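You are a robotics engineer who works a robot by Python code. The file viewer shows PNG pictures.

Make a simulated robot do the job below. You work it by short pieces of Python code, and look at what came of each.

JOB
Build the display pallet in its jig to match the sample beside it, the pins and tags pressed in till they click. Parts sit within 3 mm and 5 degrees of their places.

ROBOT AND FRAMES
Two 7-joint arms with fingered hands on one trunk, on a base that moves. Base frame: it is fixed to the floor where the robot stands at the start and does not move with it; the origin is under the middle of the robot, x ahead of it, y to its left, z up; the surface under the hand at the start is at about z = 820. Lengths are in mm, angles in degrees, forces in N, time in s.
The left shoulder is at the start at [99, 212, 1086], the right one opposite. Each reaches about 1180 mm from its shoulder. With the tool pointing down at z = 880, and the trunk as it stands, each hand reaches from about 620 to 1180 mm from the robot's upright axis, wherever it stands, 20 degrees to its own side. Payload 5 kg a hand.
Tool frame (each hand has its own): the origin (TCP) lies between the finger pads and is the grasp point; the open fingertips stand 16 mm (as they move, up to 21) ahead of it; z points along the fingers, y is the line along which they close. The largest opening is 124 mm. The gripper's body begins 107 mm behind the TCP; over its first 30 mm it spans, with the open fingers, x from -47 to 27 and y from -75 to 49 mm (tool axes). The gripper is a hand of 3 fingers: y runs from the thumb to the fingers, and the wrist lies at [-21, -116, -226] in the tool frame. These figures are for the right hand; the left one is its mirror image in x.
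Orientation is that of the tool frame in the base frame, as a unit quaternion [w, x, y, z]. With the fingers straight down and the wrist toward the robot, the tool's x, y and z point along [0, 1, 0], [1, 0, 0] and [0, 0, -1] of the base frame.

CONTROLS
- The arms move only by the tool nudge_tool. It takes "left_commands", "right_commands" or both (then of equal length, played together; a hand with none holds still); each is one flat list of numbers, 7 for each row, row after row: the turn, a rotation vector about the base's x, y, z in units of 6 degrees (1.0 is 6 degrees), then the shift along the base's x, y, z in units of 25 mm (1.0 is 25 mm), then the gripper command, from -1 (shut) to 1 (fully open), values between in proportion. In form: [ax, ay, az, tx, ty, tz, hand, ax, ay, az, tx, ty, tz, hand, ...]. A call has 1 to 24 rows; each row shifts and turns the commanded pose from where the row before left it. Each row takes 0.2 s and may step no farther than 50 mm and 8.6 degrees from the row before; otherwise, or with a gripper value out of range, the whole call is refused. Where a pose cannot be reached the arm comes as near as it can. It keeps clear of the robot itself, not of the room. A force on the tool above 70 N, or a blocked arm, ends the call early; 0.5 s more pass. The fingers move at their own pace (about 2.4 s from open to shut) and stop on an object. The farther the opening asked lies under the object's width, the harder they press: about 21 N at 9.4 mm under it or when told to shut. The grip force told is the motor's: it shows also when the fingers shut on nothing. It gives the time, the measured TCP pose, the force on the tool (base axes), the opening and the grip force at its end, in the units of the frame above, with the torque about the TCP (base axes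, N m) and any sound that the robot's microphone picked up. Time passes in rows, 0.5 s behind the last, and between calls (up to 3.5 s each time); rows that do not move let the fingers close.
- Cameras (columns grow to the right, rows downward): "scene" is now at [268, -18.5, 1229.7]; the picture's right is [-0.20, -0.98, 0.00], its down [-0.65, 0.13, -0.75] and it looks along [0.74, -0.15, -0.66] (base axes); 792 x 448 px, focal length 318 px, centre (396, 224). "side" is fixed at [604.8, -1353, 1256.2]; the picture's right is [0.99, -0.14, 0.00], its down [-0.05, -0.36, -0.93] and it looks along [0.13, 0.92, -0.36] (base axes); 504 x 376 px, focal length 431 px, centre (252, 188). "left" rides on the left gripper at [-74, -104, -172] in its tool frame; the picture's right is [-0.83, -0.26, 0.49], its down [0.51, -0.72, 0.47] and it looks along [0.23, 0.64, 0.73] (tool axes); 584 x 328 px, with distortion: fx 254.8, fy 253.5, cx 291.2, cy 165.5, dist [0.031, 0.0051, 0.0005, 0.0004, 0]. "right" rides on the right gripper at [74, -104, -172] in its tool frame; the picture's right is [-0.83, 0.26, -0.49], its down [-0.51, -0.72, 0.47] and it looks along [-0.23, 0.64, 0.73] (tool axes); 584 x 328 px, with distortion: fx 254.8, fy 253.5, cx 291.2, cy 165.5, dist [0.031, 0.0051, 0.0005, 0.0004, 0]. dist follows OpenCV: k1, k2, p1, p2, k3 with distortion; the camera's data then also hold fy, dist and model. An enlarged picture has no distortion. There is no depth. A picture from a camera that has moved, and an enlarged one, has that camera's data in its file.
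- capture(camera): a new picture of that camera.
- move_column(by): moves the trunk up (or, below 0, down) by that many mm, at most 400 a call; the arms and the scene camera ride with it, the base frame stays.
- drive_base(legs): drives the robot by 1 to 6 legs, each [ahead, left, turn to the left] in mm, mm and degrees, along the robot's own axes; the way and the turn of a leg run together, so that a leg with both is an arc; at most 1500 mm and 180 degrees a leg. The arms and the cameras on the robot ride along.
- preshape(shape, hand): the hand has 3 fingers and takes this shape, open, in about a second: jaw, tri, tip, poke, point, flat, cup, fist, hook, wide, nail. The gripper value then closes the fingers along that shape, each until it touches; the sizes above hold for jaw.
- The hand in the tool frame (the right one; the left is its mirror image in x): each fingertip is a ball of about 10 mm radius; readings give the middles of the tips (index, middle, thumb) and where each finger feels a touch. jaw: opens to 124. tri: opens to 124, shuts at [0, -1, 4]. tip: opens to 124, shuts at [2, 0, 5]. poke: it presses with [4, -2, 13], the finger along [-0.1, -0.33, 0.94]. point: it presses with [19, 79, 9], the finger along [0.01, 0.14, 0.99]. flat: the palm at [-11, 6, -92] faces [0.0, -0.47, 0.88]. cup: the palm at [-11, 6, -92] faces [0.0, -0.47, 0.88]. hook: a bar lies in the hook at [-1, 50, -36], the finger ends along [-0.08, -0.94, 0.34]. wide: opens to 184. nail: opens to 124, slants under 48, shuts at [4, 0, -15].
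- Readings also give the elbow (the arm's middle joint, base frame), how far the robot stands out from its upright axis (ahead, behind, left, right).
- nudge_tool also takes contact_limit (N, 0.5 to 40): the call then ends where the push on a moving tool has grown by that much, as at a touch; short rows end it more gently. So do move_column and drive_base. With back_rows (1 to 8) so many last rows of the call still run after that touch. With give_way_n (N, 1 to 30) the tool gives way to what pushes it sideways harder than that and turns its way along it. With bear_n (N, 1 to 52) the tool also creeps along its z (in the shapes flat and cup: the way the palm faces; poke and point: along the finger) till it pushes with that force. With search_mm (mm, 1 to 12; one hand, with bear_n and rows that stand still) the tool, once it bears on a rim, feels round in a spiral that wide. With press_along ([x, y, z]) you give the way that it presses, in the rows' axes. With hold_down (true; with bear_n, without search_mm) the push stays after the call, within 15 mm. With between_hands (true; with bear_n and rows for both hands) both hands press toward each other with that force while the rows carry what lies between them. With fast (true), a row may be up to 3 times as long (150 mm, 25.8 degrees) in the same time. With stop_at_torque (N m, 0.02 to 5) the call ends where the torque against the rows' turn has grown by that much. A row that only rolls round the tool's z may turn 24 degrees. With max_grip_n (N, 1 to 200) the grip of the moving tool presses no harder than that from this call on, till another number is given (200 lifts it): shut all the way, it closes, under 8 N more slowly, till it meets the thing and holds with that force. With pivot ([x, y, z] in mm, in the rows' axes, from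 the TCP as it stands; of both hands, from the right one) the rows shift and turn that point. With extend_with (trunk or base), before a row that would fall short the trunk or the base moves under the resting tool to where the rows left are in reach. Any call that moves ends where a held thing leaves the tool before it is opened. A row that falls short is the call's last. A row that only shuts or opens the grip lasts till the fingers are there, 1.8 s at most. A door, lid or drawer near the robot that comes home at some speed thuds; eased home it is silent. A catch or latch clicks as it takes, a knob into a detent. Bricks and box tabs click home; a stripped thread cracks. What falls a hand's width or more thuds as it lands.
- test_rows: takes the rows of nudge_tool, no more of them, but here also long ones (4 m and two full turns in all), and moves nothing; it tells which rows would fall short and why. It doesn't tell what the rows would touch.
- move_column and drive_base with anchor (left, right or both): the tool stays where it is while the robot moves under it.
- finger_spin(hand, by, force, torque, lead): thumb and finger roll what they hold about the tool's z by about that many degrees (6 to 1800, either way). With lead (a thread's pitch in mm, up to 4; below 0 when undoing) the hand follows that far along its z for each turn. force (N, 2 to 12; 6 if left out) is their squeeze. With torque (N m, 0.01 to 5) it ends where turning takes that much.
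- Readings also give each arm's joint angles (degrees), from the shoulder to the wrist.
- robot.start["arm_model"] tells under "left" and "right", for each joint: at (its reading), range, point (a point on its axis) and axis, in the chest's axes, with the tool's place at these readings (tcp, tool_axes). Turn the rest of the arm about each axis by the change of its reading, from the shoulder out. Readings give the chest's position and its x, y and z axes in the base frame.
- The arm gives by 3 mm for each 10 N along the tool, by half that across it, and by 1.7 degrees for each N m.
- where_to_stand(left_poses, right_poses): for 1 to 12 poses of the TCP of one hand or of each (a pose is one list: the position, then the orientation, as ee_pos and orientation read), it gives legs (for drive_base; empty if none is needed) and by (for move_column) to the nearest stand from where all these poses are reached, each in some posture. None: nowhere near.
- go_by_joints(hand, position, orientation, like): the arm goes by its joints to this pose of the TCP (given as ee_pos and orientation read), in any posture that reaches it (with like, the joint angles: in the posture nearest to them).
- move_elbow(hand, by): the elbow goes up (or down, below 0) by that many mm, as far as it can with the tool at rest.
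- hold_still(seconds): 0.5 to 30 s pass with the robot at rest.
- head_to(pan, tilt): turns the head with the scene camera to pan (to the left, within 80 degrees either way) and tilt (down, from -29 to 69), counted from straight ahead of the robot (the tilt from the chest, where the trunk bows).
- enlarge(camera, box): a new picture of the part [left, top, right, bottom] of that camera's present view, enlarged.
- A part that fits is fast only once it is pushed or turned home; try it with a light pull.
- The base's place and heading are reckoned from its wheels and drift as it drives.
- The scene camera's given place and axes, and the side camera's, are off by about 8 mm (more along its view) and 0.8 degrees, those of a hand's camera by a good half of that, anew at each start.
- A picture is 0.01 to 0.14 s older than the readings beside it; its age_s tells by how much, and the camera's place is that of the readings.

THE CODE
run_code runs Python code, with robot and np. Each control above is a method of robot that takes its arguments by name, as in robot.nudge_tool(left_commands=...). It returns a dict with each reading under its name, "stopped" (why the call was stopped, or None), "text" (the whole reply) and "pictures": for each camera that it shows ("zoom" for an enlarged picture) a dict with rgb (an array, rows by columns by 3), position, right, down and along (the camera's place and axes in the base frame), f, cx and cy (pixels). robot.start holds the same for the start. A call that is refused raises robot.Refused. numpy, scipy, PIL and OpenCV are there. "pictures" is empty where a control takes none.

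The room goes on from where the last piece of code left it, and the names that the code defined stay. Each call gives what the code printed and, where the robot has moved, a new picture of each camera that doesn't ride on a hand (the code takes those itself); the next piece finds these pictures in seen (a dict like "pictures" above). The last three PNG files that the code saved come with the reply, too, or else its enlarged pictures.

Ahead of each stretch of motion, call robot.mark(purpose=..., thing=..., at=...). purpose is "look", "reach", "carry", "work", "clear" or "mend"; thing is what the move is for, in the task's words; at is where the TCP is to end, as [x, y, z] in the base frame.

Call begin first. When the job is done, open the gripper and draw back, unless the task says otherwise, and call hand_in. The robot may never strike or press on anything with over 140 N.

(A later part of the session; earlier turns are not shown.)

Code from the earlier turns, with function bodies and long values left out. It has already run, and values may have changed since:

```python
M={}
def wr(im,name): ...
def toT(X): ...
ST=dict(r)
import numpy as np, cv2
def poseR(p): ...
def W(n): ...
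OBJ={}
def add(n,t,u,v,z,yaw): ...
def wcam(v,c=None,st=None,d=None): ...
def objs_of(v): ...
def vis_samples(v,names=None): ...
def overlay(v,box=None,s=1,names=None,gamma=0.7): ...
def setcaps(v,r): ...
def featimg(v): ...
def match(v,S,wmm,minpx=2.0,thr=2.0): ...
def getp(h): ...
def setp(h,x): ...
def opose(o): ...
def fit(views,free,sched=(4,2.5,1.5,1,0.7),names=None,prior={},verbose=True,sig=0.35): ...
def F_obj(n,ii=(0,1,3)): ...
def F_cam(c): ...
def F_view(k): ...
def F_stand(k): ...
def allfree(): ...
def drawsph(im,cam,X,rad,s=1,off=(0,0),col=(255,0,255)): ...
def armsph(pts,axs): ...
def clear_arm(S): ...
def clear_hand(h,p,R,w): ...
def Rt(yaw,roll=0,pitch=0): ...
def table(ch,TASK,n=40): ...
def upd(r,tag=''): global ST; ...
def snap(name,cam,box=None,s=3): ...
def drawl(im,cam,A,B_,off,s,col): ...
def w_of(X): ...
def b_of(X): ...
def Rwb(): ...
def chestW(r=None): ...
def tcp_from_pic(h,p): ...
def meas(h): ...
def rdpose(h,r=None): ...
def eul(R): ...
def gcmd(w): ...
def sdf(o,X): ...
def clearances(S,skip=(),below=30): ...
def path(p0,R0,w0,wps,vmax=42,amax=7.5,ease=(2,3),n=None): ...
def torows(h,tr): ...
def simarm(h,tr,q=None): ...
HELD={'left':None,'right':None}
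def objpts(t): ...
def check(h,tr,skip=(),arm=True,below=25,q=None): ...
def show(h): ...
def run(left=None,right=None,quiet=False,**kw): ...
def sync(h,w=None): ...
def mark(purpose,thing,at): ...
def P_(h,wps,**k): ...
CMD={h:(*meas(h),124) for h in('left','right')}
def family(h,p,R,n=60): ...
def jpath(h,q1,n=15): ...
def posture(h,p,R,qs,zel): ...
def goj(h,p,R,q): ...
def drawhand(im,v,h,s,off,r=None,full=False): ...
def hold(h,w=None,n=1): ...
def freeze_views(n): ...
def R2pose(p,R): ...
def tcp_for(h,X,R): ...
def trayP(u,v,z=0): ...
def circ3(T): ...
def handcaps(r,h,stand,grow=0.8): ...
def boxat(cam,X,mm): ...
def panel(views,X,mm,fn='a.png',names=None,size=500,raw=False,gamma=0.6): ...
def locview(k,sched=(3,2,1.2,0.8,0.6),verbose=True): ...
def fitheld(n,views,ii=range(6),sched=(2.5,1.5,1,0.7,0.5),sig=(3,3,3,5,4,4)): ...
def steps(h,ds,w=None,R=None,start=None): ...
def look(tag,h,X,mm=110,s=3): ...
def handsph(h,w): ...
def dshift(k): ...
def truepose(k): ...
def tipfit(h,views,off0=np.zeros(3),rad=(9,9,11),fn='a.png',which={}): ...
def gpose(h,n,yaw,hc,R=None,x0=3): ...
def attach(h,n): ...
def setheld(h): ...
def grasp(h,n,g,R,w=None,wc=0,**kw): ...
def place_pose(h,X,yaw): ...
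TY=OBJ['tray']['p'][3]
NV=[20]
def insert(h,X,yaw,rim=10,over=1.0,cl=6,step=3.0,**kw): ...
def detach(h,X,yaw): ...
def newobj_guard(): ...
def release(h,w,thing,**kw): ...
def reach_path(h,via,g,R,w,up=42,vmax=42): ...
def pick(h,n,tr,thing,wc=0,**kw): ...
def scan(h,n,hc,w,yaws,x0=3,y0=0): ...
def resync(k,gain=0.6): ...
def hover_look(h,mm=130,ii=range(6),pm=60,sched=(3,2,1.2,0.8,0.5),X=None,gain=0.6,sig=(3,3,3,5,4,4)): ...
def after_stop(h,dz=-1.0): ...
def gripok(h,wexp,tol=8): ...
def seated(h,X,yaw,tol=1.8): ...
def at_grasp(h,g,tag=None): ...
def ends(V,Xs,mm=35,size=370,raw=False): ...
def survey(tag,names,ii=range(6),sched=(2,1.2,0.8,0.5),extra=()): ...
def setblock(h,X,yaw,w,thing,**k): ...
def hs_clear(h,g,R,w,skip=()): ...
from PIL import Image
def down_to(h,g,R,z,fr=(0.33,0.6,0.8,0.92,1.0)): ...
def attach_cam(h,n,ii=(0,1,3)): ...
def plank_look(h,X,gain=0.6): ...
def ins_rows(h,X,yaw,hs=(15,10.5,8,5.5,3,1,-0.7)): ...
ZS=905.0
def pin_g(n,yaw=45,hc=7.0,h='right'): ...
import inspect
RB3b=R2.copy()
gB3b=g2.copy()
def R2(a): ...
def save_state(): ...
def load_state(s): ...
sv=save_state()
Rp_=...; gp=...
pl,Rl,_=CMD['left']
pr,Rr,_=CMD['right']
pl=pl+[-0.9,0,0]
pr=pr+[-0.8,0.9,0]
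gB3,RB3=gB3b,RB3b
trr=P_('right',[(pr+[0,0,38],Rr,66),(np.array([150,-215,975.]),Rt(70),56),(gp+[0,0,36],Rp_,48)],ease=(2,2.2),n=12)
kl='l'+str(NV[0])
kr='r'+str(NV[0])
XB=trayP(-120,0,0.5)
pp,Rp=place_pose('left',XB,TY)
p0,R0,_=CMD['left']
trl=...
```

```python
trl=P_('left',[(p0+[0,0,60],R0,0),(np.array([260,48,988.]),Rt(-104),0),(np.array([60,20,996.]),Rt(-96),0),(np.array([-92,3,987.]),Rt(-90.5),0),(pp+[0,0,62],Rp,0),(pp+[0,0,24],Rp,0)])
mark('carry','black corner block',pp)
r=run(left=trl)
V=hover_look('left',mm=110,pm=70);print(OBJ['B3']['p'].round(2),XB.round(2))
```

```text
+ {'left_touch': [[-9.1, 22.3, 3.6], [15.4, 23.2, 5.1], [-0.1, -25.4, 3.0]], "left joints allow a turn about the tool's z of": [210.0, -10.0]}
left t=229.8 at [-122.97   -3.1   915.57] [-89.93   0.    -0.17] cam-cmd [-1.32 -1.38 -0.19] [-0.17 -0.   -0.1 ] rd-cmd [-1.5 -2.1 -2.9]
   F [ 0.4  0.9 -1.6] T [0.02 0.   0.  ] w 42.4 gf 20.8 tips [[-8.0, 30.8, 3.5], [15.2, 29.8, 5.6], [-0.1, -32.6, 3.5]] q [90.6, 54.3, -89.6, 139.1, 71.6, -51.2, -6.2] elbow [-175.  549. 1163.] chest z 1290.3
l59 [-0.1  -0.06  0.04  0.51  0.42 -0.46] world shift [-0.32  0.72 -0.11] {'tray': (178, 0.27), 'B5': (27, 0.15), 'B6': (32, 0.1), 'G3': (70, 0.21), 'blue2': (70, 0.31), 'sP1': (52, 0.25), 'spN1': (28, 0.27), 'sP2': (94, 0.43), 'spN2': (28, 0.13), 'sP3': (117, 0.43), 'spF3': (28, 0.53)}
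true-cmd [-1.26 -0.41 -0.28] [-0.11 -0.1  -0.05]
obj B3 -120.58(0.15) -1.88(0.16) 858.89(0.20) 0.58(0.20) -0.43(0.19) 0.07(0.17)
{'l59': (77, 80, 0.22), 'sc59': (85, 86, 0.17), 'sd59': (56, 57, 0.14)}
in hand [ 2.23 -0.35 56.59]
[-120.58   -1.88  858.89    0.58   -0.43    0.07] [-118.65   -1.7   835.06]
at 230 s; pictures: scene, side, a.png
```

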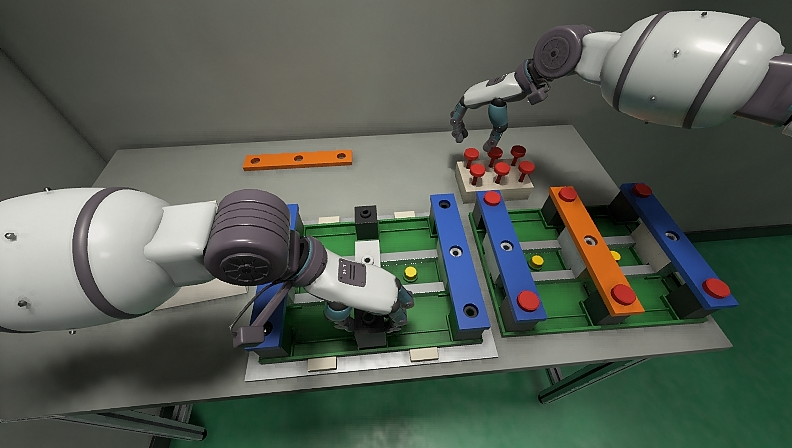

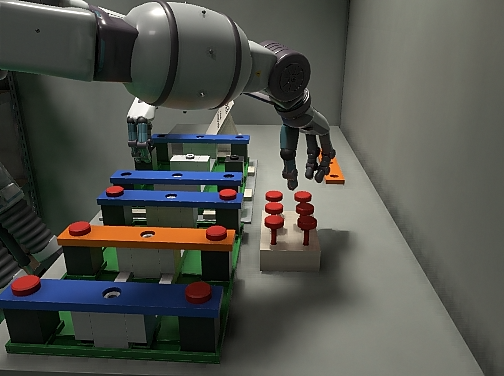

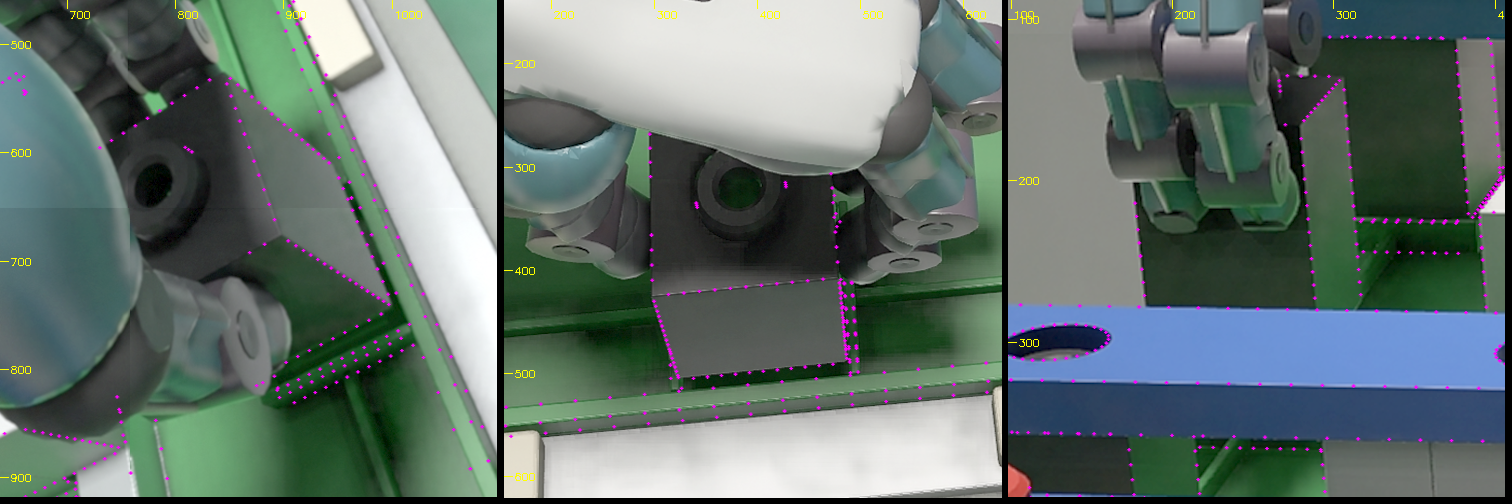

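```python
setblock('left',XB,TY,64,'black corner block')
print(ST['left_gripper_width'],ST.get('left_touch'))
gO,RO=gpose('left','orange',OBJ['orange']['p'][3]-90,10.5);print(gO.round(1),np.round(eul(RO),1),hs_clear('left',gO,RO,68))
p0,R0,_=CMD['left']
trl=P_('left',[(p0+[0,0,62],R0,64),(np.array([-40,30,985.]),Rt(-78),66),(np.array([220,130,975.]),Rt(-28),68),(gO+[-12,-3,75],RO,68),(gO+[0,0,30],RO,68)],ease=(2,2.5))
print(np.array([t[0] for t in trl]).round(0).tolist());check('left',trl)
```

```text
+ {'left_touch': [[-7.5, 23.3, 4.9], [15.5, 22.7, 5.1], [0.6, -25.7, 2.5]], "left joints allow a turn about the tool's z of": [210.0, -20.0]}
left t=231.7 at [-123.12   -2.22  891.98] [-89.96   0.12   0.24] cam-cmd [-2.07  0.14  0.85] [-0.08  0.04  0.32] rd-cmd [-1.6  1.  -1.5]
   F [ 1.9 -3.2  2.4] T [-0.2   0.    0.08] w 41.6 gf 21.2 tips [[-8.3, 29.7, 5.3], [15.9, 31.3, 5.0], [1.0, -31.9, 3.7]] q [88.4, 54.0, -90.6, 137.9, 68.8, -50.3, -6.8] elbow [-177.  549. 1153.] chest z 1290.4
height over seat by camera pose 0.3, by reading 0.1
  + {'left_mean force': [0.01, -0.38, 0.19], 'right_mean force': [-0.06, -0.06, 0.07], "left joints allow a turn about the tool's z of": [210.0, -20.0]}
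63.3 None
[400.6 182.4 838.1] [-0.2  0.   0. ] {'table': -0.1, 'orange': 7.7}
[[-121.0, -2.0, 901.0], [-121.0, -2.0, 932.0], [-110.0, 2.0, 967.0], [-74.0, 16.0, 980.0], [-37.0, 31.0, 985.0], [1.0, 46.0, 985.0], [38.0, 61.0, 984.0], [74.0, 76.0, 983.0], [110.0, 90.0, 981.0], [147.0, 104.0, 980.0], [184.0, 118.0, 978.0], [222.0, 131.0, 975.0], [260.0, 143.0, 969.0], [298.0, 154.0, 960.0], [335.0, 165.0, 948.0], [370.0, 174.0, 930.0], [395.0, 181.0, 900.0], [400.0, 182.0, 876.0], [401.0, 182.0, 868.0]]
left 19 rows; hand {'B3': 7.3, 'orange': 22.5} end width 68
  arm {'sign': 51.3} err 0.1 q [ 94.  38. -82.  77.  49. -56.  48.] elbow [ -79.  449. 1156.]
  other arm 282
  test: every row is in reach
at 234 s; pictures: scene, side
```

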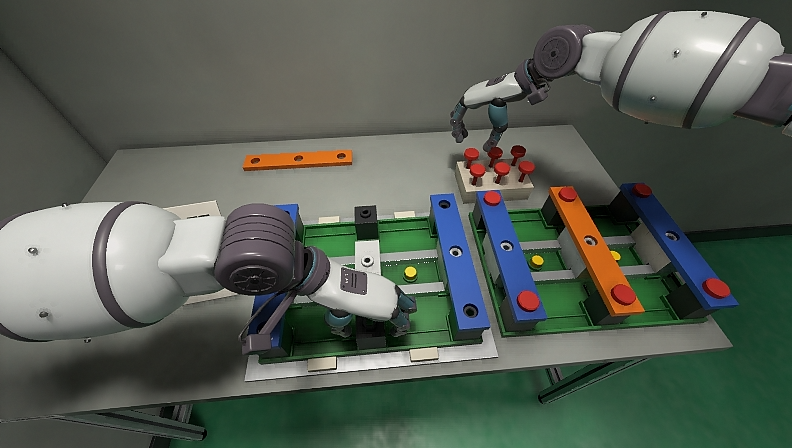

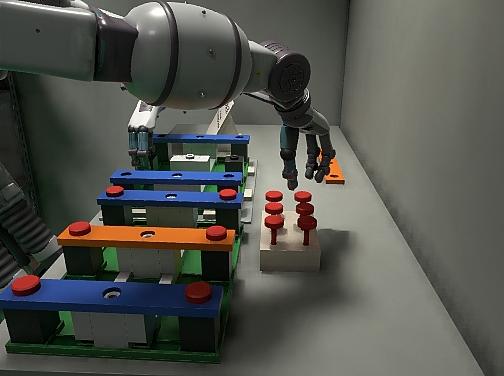

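```python
mark('reach','orange plank',gO)
r=run(left=trl)
NV[0]+=1;kl='l'+str(NV[0]);snap(kl,'left',None,3);locview(kl);resync(kl,0.6)
V=survey(str(NV[0]),['B3','G3','B6','blue1','blue2','B1','B5','B2','B4'])
wr(overlay(M[V[0]]),'a.png')
```

```text
+ {"left joints allow a turn about the tool's z of": [90.0, -120.0]}
left t=238.2 at [398.78 181.88 868.49] [-0.09  0.16  0.21] cam-cmd [-1.84 -0.5   0.41] [0.16 0.21 0.11] rd-cmd [-3.8 -1.9 -1.7]
   F [ 0.2 -0.5  0.5] T [ 0.04 -0.    0.  ] w 67.3 gf 0.1 tips [[-8.2, 42.7, 6.0], [15.0, 44.1, 5.3], [0.6, -44.9, 4.2]] q [92.8, 37.8, -80.4, 76.9, 48.4, -56.3, 48.0] elbow [ -80.  446. 1149.] chest z 1290.8
l60 [ 0.01  0.04  0.03 -0.36 -0.07 -0.85] world shift [-0.4   0.07  0.83] {'orange': (180, 0.07)}
true-cmd [-2.25 -0.55  1.18] [0.15 0.23 0.07]
B3 in tray [-120.05   -0.15    0.75] yaw 0.29 tilt [-0.46 -0.29] {'sc': (108, 0.17), 'sd': (70, 0.09)}
G3 in tray [-0.13  0.51  0.55] yaw -0.61 tilt [0.42 0.01] {'sc': (166, 0.11), 'sd': (99, 0.07)}
B6 in tray [119.98   0.04   0.44] yaw -0.20 tilt [-0.16 -0.12] {'sc': (107, 0.1), 'sd': (83, 0.14)}
blue1 in tray [  0.86 170.12  70.44] yaw -0.17 tilt [0.24 0.04] {'sc': (255, 0.14), 'sd': (254, 0.1)}
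blue2 in tray [   0.87 -170.1    70.39] yaw -0.04 tilt [-0.35 -0.03] {'sc': (255, 0.08), 'sd': (255, 0.07)}
B1 in tray [-119.43  170.82    0.57] yaw -0.17 tilt [-0.11  0.25] {'sc': (43, 0.13), 'sd': (49, 0.06)}
B5 in tray [-119.7  -169.99    0.68] yaw -0.16 tilt [-0.02  0.05] {'sc': (42, 0.06), 'sd': (11, 0.07)}
B2 in tray [120.66 169.92   0.27] yaw -0.06 tilt [0.03 0.  ] {'sc': (29, 0.08), 'sd': (48, 0.12)}
B4 in tray [ 120.44 -170.11   -0.01] yaw -0.10 tilt [-0.01 -0.07] {'sc': (29, 0.02), 'sd': (24, 0.05)}
at 238 s; pictures: scene, side, a.png
```

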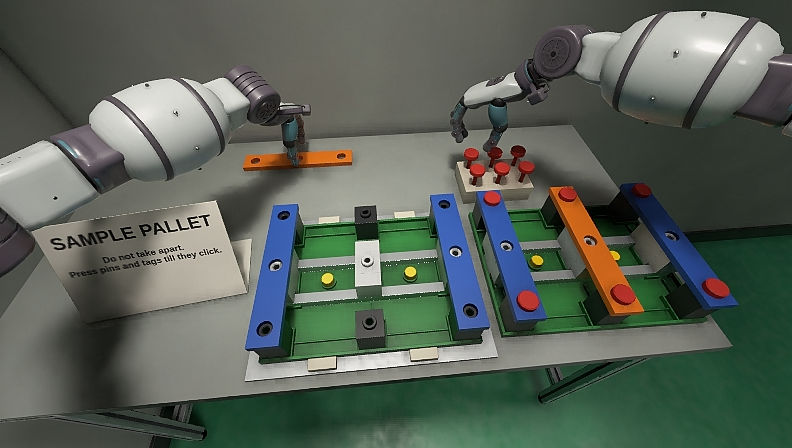

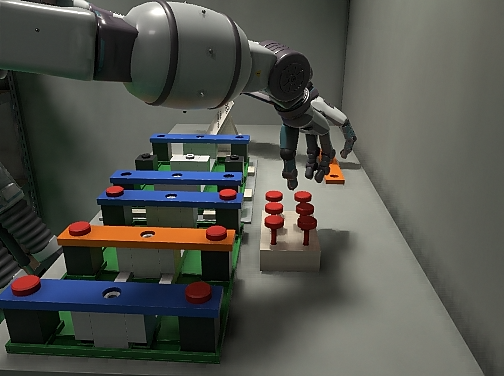

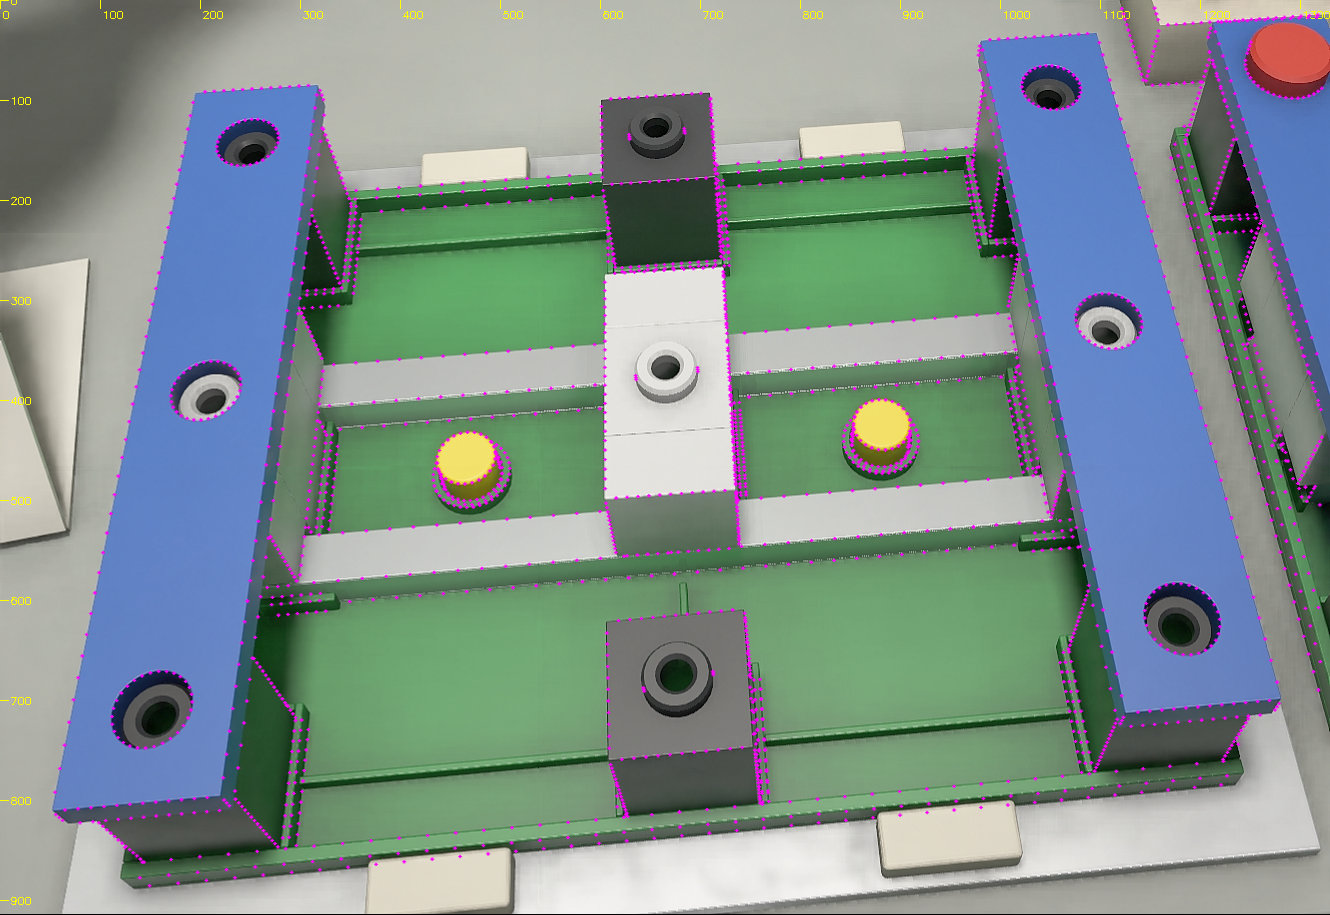

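```python
trl=down_to('left',gO,RO,837.2,fr=(0.36,0.64,0.83,0.94,1.0))
r=run(left=trl,contact_limit=4,quiet=True);print(r['stopped'],meas('left')[0].round(2),ST['left_wrist_force'],ST.get('left_touch'))
if r['stopped']: after_stop('left',-0.5)
assert meas('left')[0][2]<839.6
r=run(left=hold('left',0,4))
def attach_cam(h,n,ii=(0,1,3)):
    freeze_views(n);NV[0]+=1;k=h[0]+str(NV[0]);snap(k,h,None,3)
    st=fit([k],F_obj(n,ii),(3,2,1,0.6),names=[n],verbose=False)
    p,R=truepose(k);o=OBJ[n];o['on']=False;o['held']=True
    M[k].setdefault('objs',{})[n]=dict(t=o['t'],p=o['p'].copy(),skip=True)
    HELD[h]=dict(n=n,p=R.T@(o['p'][:3]-p),R=R.T@poseR(o['p']));print('held',n,HELD[h]['p'].round(2),o['p'].round(2),st);return k
k=attach_cam('left','orange')
XO=np.r_[trayP(0,0.1)[:2],ZS];pp,Rp=place_pose('left',XO,TY);print(pp.round(1),np.round(eul(Rp),1))
p0,R0,_=CMD['left']
trl=P_('left',[(p0+[0,0,65],R0,0),(np.array([375,172,955.]),Rt(-4),0),(np.array([200,80,962.]),Rt(-50),0),(np.array([45,10,955.]),Rt(-86),0),(pp+[0,0,20],Rp,0)])
print(np.array([np.r_[t[0],eul(t[1])[0]] for t in trl]).round(0).tolist());check('left',trl)
```

```text
+ {'left_touch': [[-14.6, 45.6, 15.8], [9.0, 41.7, 16.3], [-4.7, -51.6, 16.0]], "left joints allow a turn about the tool's z of": [90.0, -110.0]}
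None [400.2  181.91 839.14] [-1.4, -1.0, 2.7] [[-14.6, 45.6, 15.8], [9.0, 41.7, 16.3], [-4.7, -51.6, 16.0]]
  + {'left_mean force': [0.03, 0.1, 2.84], 'left_touch': [[-9.6, 26.8, 9.0], [15.3, 23.8, 4.9], [-2.0, -33.3, 8.3]], 'right_mean force': [0.26, 0.05, -0.05], "left joints allow a turn about the tool's z of": [90.0, -110.0]}
left t=241.4 at [400.16 181.92 839.59] [-0.23  0.09 -0.06] cam-cmd [-0.45 -0.46  2.39] [ 0.09 -0.06 -0.02] rd-cmd [-0.5 -1.7 -0.4]
   F [ 0.5 -0.4  2.7] T [-0.02  0.04  0.02] w 46.1 gf 21.0 tips [[-7.7, 31.6, 5.0], [15.4, 32.8, 5.6], [-0.7, -37.2, 3.5]] q [91.6, 37.0, -81.4, 75.0, 47.2, -53.6, 48.7] elbow [ -79.  442. 1139.] chest z 1290.7
held orange [ 3.94 -1.6  16.72] [398.6  185.89 822.88  90.03   0.     0.  ] {('l61', 'orange'): (171, 176, 0.07325999683810164)}
[ -2.6  -2.8 921.7] [-90.1   0.1  -0.1]
[[401.0, 182.0, 848.0, -0.0], [401.0, 182.0, 879.0, -0.0], [398.0, 181.0, 920.0, -1.0], [377.0, 173.0, 954.0, -4.0], [345.0, 157.0, 958.0, -11.0], [317.0, 142.0, 960.0, -18.0], [290.0, 128.0, 961.0, -26.0], [264.0, 113.0, 961.0, -33.0], [237.0, 99.0, 962.0, -40.0], [208.0, 84.0, 962.0, -48.0], [179.0, 70.0, 962.0, -55.0], [151.0, 56.0, 961.0, -63.0], [123.0, 42.0, 960.0, -70.0], [92.0, 28.0, 959.0, -78.0], [55.0, 13.0, 956.0, -85.0], [23.0, 3.0, 951.0, -88.0], [4.0, -1.0, 944.0, -90.0], [-3.0, -3.0, 942.0, -90.0]]
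left 18 rows; hand {'table': 2.4, 'G3': 23.1} end width 46
  held {'table': 0.8, 'B3': 19.9, 'B6': 20.5, 'G3': 20.6}
  arm {'sign': 35.1} err 0.1 q [ 94.  50. -83. 124.  87. -55. -21.] elbow [-140.  527. 1176.]
  other arm 239
  test: every row is in reach
at 241 s; pictures: scene, side, 1798_zoom.png, 1799_zoom.png, 1800_zoom.png
```

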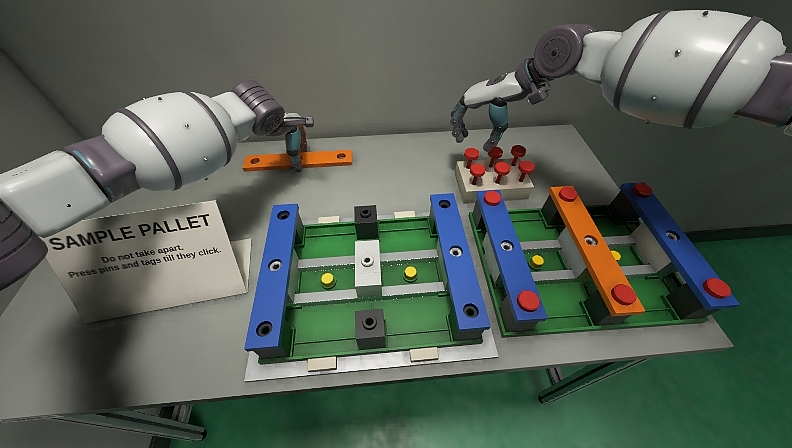

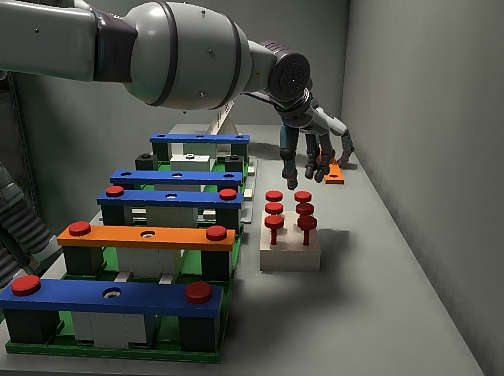

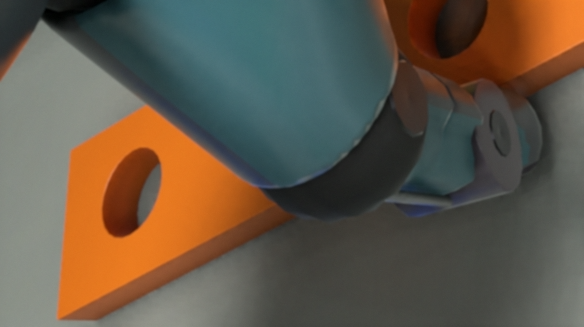

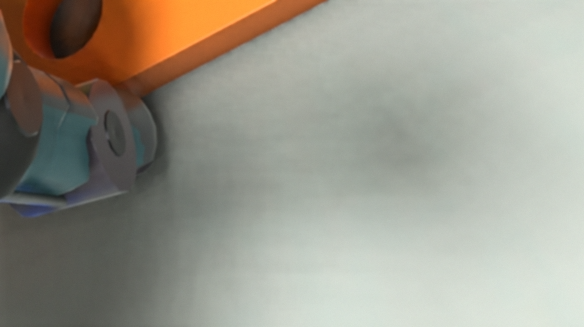

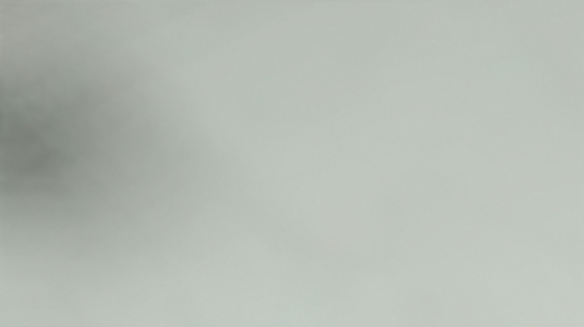

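```python
mark('carry','orange plank',pp)
r=run(left=trl)
Vl,Xsl=plank_look('left',XO,gain=0.5);print(OBJ['orange']['p'].round(2),XO.round(2))
wr(ends(Vl,Xsl,50,420),'a.png')
```

```text
+ {'left_touch': [[-9.1, 23.6, 5.1], [15.8, 24.1, 4.9], [-0.1, -28.5, 4.8]], "left joints allow a turn about the tool's z of": [180.0, -160.0]}
left t=245.4 at [ -0.54  -2.34 939.78] [-89.84   0.34   0.01] cam-cmd [ 2.08  0.47 -1.94] [ 0.08 -0.25  0.24] rd-cmd [ 1.9  0.5 -4.7]
   F [ 0.7  0.2 -2.2] T [0.03 0.03 0.03] w 43.0 gf 21.4 tips [[-9.2, 31.1, 4.9], [15.6, 31.1, 5.7], [-0.4, -36.1, 3.6]] q [93.4, 50.1, -83.6, 124.0, 86.5, -54.4, -20.6] elbow [-141.  528. 1173.] chest z 1290.5
l62 [-0.    0.03  0.12  0.34  1.19 -1.02] world shift [0.08 1.6  0.02] {'tray': (354, 0.23), 'B3': (47, 0.3), 'B5': (45, 0.24), 'B6': (42, 0.14), 'G2': (34, 0.3), 'G3': (58, 0.11), 'blue2': (136, 0.25), 'rail2': (42, 0.11), 'sP1': (116, 0.2), 'spN1': (28, 0.5), 'sP2': (99, 0.36), 'sP3': (90, 0.39), 'spF3': (28, 0.53)}
true-cmd [ 2.13  2.07 -1.93] [ 0.12 -0.3   0.14]
obj orange 3.24(0.09) 1.06(0.10) 923.73(0.08) 0.69(0.05) 0.69(0.22) 1.01(0.04)
{'l62': (175, 177, 0.18), 'sc62': (139, 139, 0.12), 'sd62': (207, 207, 0.18)}
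in hand [ 3.62 -1.78 16.09]
[  3.24   1.06 923.73   0.69   0.69   1.01] [  1.35  -1.24 905.  ]
at 245 s; pictures: scene, side, a.png
```

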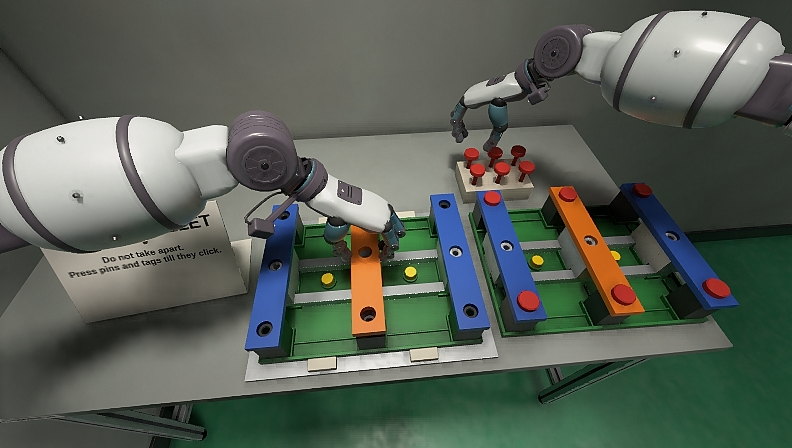

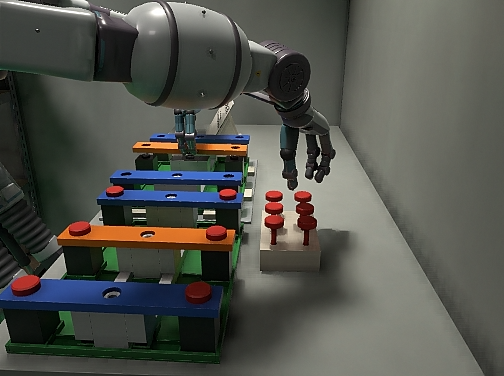

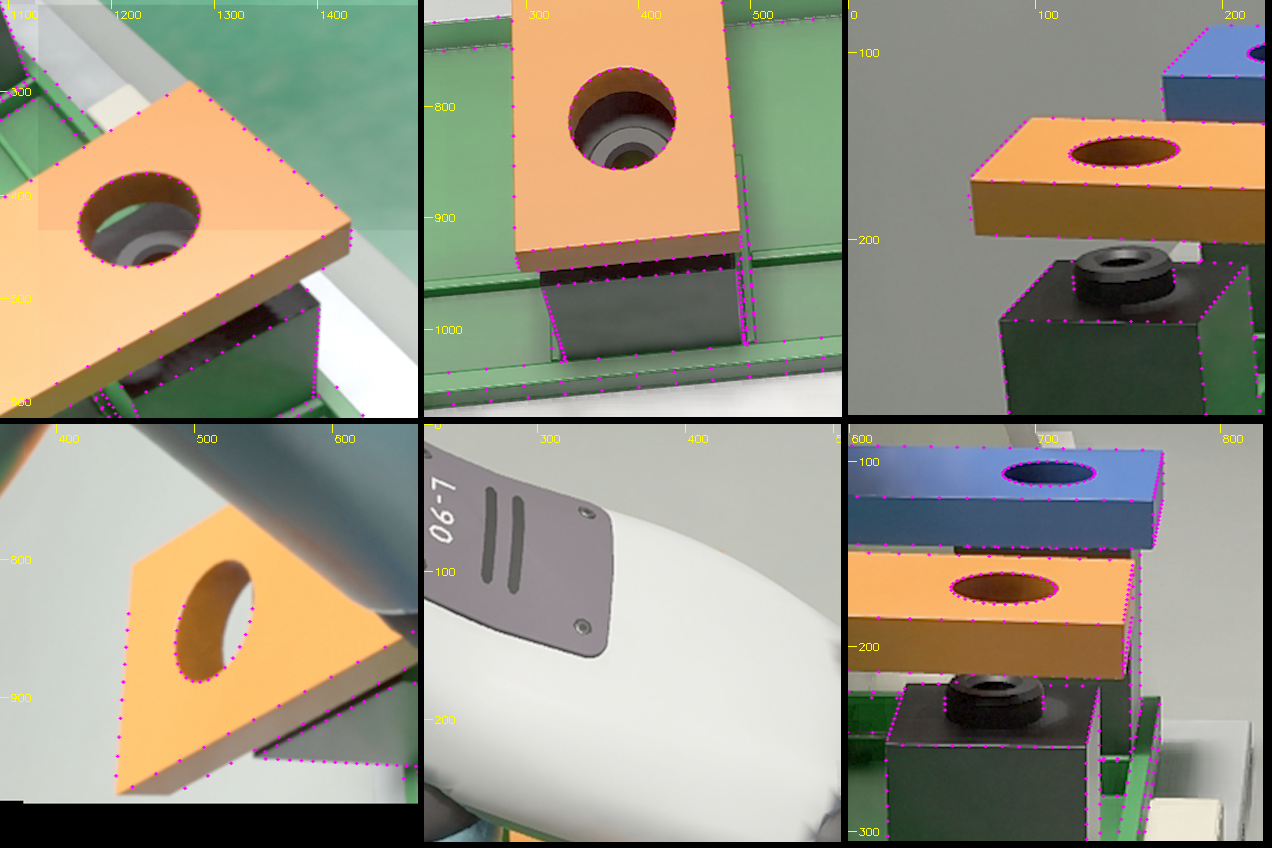

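```python
trl,pp=ins_rows('left',XO,TY,hs=(15,11,8.5,6,3.5,1.3,-0.7))
r=run(left=trl,contact_limit=6)
print('over seat',(meas('left')[0]-pp).round(2),(rdpose('left')[0][2]+2.1-pp[2]).round(2))
Vl,Xsl=plank_look('left',XO,gain=0.0);print(OBJ['orange']['p'].round(2),XO.round(2))
wr(ends(Vl,Xsl-[0,0,10],50,420),'a.png')
```

```text
+ {'left_touch': [[-7.3, 23.5, 5.7], [15.5, 23.3, 4.7], [-0.2, -28.5, 3.9]], "left joints allow a turn about the tool's z of": [180.0, -160.0]}
left t=247.2 at [ -2.36  -2.97 919.29] [-90.36   1.16  -0.49] cam-cmd [ 0.32 -0.16 -1.02] [0.13 0.25 0.09] rd-cmd [-1.  -3.8 -0.8]
   F [-0.7  1.2 -1.2] T [ 0.01  0.03 -0.02] w 43.7 gf 20.9 tips [[-7.3, 29.9, 5.5], [14.4, 29.8, 4.9], [-0.4, -36.1, 3.6]] q [91.6, 50.0, -84.1, 123.9, 84.4, -52.7, -21.5] elbow [-143.  524. 1163.] chest z 1290.5
over seat [ 0.32 -0.16 -1.72] 0.59
l63 [ 0.11  0.04  0.06 -0.68 -1.31 -0.97] world shift [-0.36 -0.48  1.66] {'tray': (334, 0.24), 'B3': (35, 0.24), 'B5': (45, 0.2), 'B6': (29, 0.11), 'G2': (36, 0.26), 'G3': (30, 0.14), 'blue2': (135, 0.25), 'rail2': (48, 0.16), 'sP1': (116, 0.19), 'spN1': (28, 0.48), 'sP2': (97, 0.38), 'sP3': (84, 0.42), 'spF3': (28, 0.49)}
true-cmd [-0.33 -0.97  0.71] [ 0.08  0.27 -0.03]
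obj orange 0.87(0.08) -2.01(0.09) 905.36(0.07) 0.15(0.05) -0.40(0.21) -0.04(0.04)
{'l63': (172, 172, 0.13), 'sc63': (158, 158, 0.15), 'sd63': (207, 207, 0.1)}
in hand [ 3.56 -1.95 15.72]
[  0.87  -2.01 905.36   0.15  -0.4   -0.04] [  1.35  -1.24 905.  ]
at 247 s; pictures: scene, side, a.png
```

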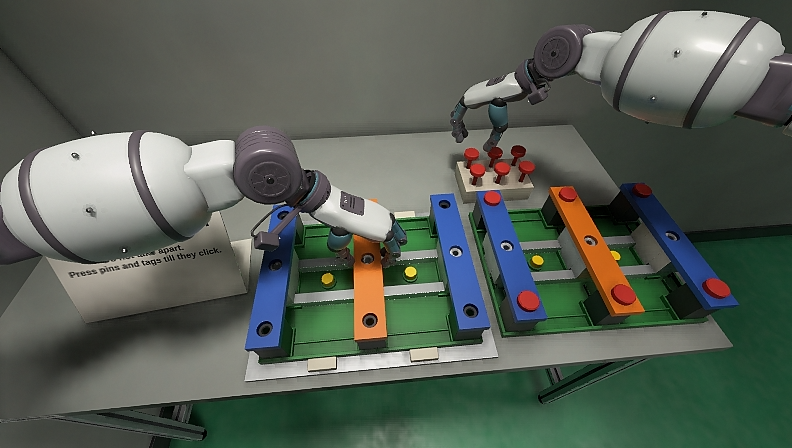

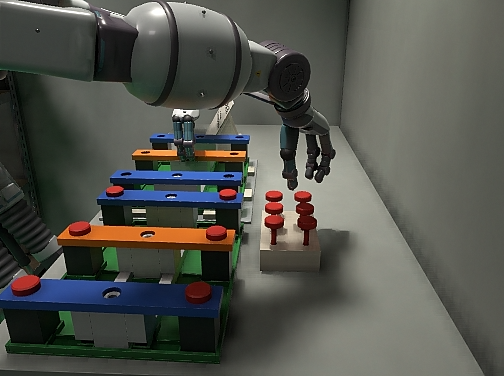

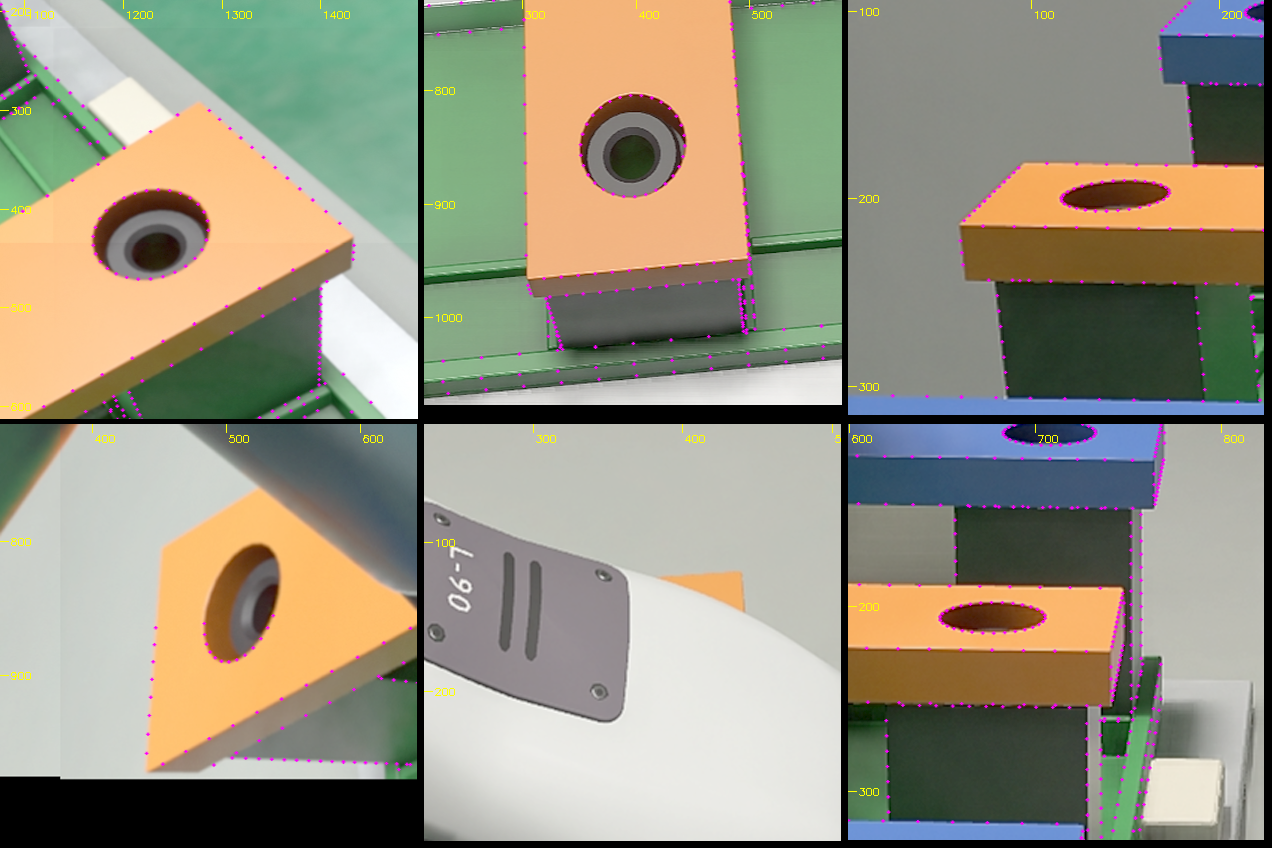

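```python
detach('left',np.array([1.1,-1.6,ZS]),0.15)
p0,R0,_=CMD['left'];p0=p0+[0.4,0.6,-0.4]
mark('clear','orange plank',[60,380,1100])
r=run(left=[(p0,R0,0),(p0,R0,68)],quiet=True);print(ST['left_gripper_width'],ST.get('left_touch'))
trl=P_('left',[(p0+[0,0,50],R0,68),(np.array([20,110,1050.]),Rt(-82),68),(np.array([70,370,1110.]),Rt(-60),68)],ease=(2,2.5))
print(np.array([t[0] for t in trl]).round(0).tolist());check('left',trl)
```

```text
+ {"left joints allow a turn about the tool's z of": [180.0, -160.0]}
66.1 None
[[-2.0, -2.0, 930.0], [-2.0, -2.0, 960.0], [0.0, 11.0, 995.0], [7.0, 42.0, 1018.0], [14.0, 77.0, 1036.0], [21.0, 113.0, 1051.0], [28.0, 150.0, 1065.0], [35.0, 187.0, 1077.0], [42.0, 224.0, 1088.0], [49.0, 262.0, 1096.0], [57.0, 300.0, 1103.0], [64.0, 339.0, 1108.0], [69.0, 362.0, 1110.0], [70.0, 370.0, 1110.0]]
left 14 rows; hand {'orange': 7.1, 'G3': 13.5} end width 68
  arm {} err 0.1 q [102.  84. -71. 112. 112. -66. -35.] elbow [-373.  655. 1278.]
  other arm 270
  test: every row is in reach
at 249 s; pictures: scene, side
```

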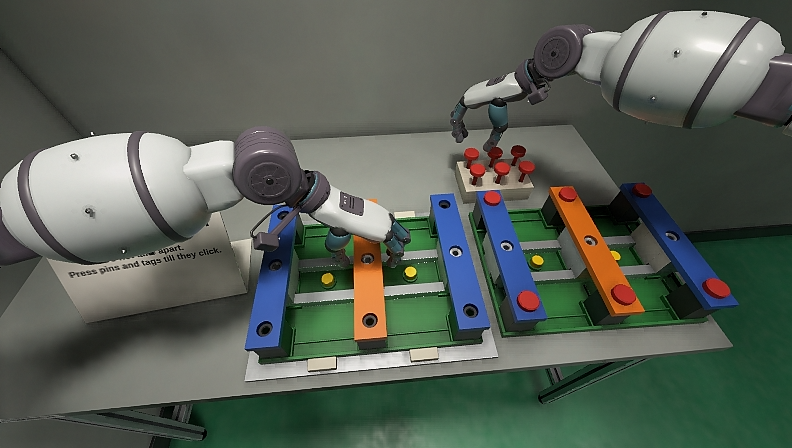

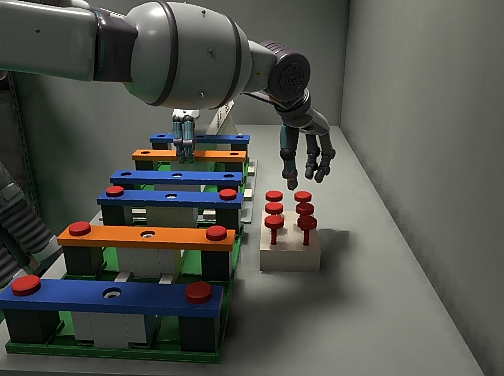

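```python
r=run(left=trl)
NV[0]+=1;kr='r'+str(NV[0]);snap(kr,'right',None,3);locview(kr)
p,R=truepose(kr);print((p-CMD['right'][0]).round(2))
V=survey(str(NV[0]),['orange','blue1','blue2','B3','B6','B1','B5','B2','B4'])
wr(overlay(M[V[0]]),'a.png')
r_=robot.enlarge(camera='side',box=boxat('side',np.array([[227,-390,860],[288,-390,925]]),25));Image.fromarray(r_['pictures']['zoom']['rgb']).save('b.png')
HOLES={'FR':(120,-170),'NR':(-120,-170),'FM':(120,0),'NM':(-120,0),'FL':(120,170),'NL':(-120,170)}
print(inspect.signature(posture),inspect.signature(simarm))
```

```text
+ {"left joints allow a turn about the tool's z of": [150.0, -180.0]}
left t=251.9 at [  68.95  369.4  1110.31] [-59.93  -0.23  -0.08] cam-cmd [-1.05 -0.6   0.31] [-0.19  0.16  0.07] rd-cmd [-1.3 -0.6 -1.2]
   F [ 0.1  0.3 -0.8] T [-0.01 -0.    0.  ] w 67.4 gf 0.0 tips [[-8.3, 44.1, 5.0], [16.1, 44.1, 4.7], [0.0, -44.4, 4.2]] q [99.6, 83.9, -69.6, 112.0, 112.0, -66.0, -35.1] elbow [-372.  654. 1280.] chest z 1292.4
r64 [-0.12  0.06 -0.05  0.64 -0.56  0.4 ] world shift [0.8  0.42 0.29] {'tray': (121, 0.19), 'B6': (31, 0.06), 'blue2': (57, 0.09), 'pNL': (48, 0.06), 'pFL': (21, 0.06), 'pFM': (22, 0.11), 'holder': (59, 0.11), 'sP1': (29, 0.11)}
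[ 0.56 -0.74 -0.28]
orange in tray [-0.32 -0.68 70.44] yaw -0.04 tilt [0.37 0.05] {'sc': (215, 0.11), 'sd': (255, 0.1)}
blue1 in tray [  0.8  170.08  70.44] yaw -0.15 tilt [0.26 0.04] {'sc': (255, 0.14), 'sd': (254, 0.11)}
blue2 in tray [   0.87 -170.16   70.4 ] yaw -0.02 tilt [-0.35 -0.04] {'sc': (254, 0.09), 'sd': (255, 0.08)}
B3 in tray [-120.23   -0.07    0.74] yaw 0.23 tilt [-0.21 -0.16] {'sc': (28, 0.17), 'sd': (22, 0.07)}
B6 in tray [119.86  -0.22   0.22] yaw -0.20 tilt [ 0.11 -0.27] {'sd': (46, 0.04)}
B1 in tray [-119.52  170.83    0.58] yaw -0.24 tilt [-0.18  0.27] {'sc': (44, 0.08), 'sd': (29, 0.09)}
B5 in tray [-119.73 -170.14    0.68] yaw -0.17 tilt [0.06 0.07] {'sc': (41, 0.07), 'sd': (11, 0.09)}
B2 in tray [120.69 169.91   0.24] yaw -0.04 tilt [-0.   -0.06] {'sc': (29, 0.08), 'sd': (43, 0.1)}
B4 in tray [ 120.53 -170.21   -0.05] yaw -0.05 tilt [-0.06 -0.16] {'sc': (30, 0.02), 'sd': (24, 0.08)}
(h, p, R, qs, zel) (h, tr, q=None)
at 252 s; pictures: scene, side, a.png, b.png
```

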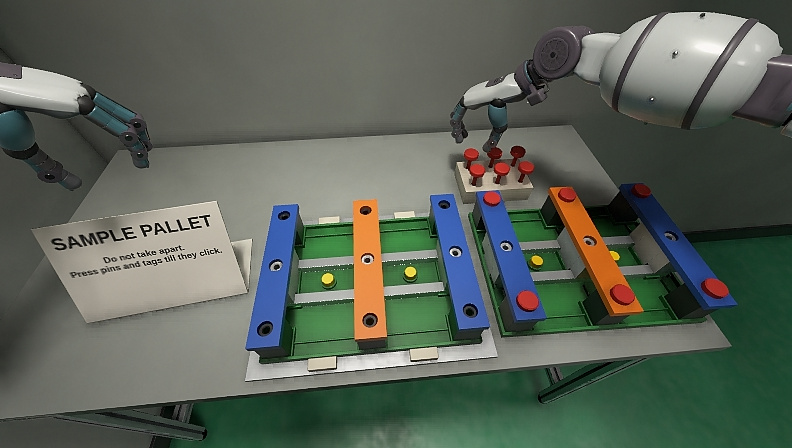

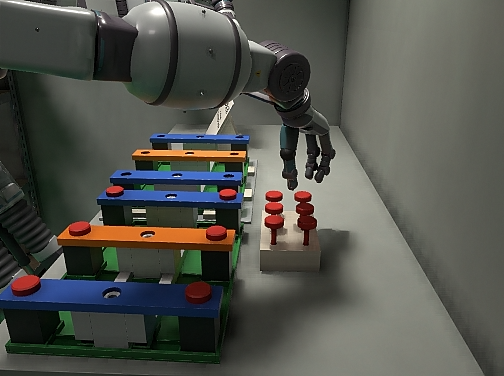

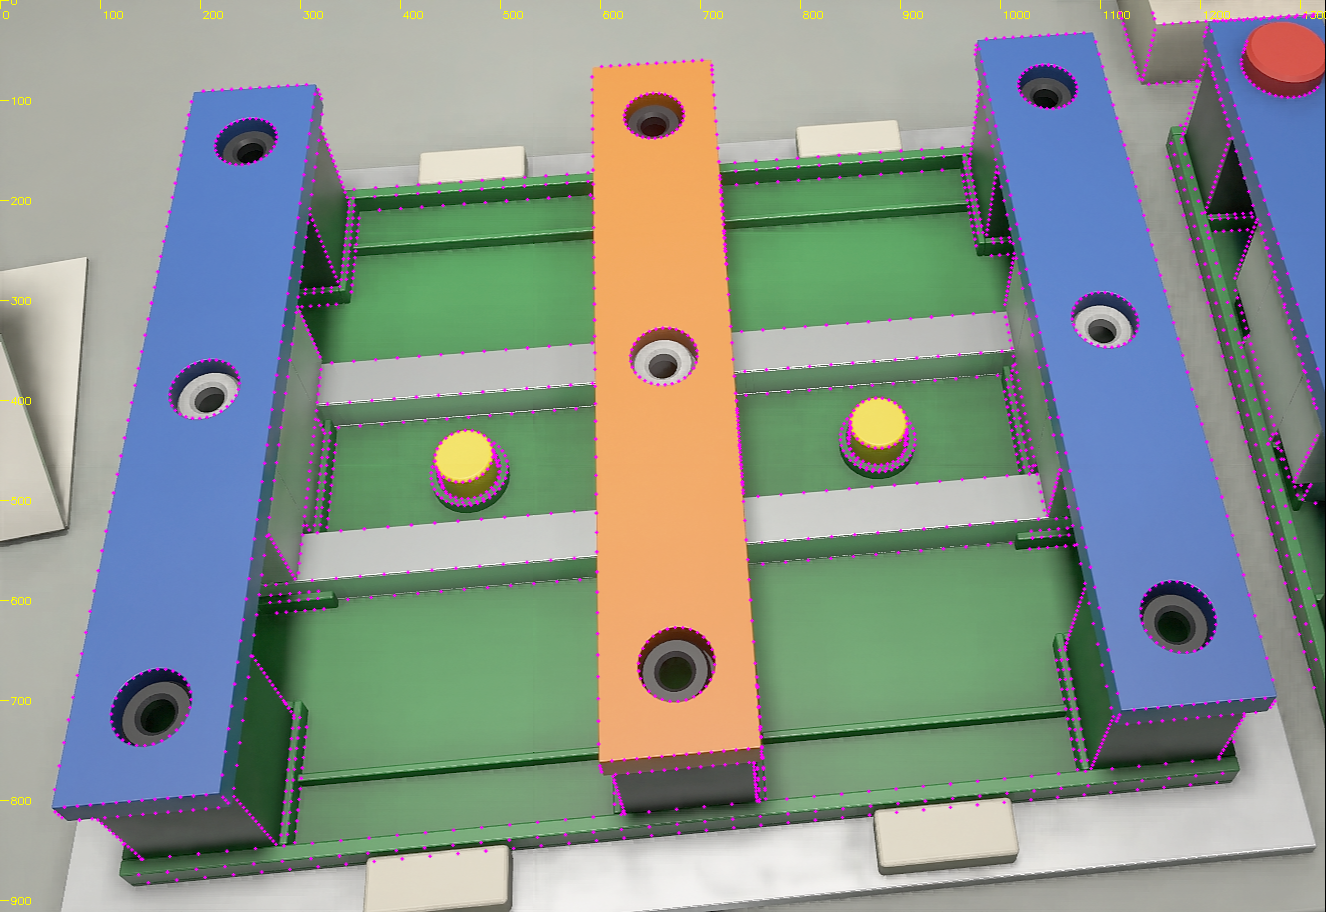

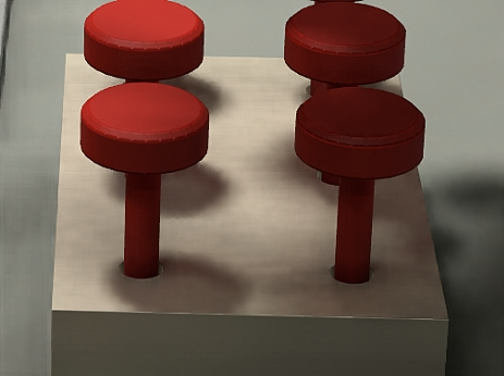

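```python
resync(kr,0.3)
gp,Rp_=pin_g('pFL',50,5.5)
trr=down_to('right',gp,Rp_,gp[2],fr=(0.38,0.68,0.88,1.0))
mark('reach','red pin',gp)
r=run(right=trr,quiet=True);print((meas('right')[0]-gp).round(2),ST['right_wrist_force'],ST.get('right_touch'))
r=run(right=hold('right',0,2))
print(circ3(ST['right_touch']) if ST.get('right_touch') and all(ST['right_touch']) else None)
k=attach_cam('right','pFL',ii=(0,1))
wr(overlay(M[k],(600,450,1100,900),2),'a.png')
```

```text
true-cmd [ 0.56 -0.74 -0.28] [ 0.04 -0.05 -0.07]
  + {"right joints allow a turn about the tool's z of": [180.0, -150.0]}
[-3.65  0.77 -2.29] [-0.3, -0.1, 0.5] None
  + {'left_mean force': [-0.14, 0.01, 0.15], 'right_mean force': [0.2, 0.03, -0.11], 'right_touch': [[4.9, 12.9, 5.9], [-14.5, 15.7, 5.5], [-2.4, -18.1, 2.8]], "right joints allow a turn about the tool's z of": [180.0, -150.0]}
right t=254.6 at [ 280.63 -267.2   914.7 ] [49.96  0.18 -0.12] cam-cmd [-3.67  0.86 -1.91] [ 0.21  0.06 -0.04] rd-cmd [-1.8 -0.2 -5.2]
   F [ 0.4  0.1 -0.4] T [-0.05  0.01  0.  ] w 27.3 gf 14.5 tips [[7.5, 20.3, 4.9], [-16.2, 21.6, 3.9], [0.5, -25.8, 3.0]] q [104.0, 52.7, -94.9, 88.5, 97.0, -42.1, -19.7] elbow [-143. -601. 1233.] chest z 1292.4
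(array([-6.96013444, -0.66664576]), np.float64(18.019896396261018))
held pFL [-5.86  0.13  8.27] [ 285.19 -270.85  906.42    0.      0.      0.  ] {('r65', 'pFL'): (14, 14, 0.07251127521348938)}
at 255 s; pictures: scene, side, a.png
```

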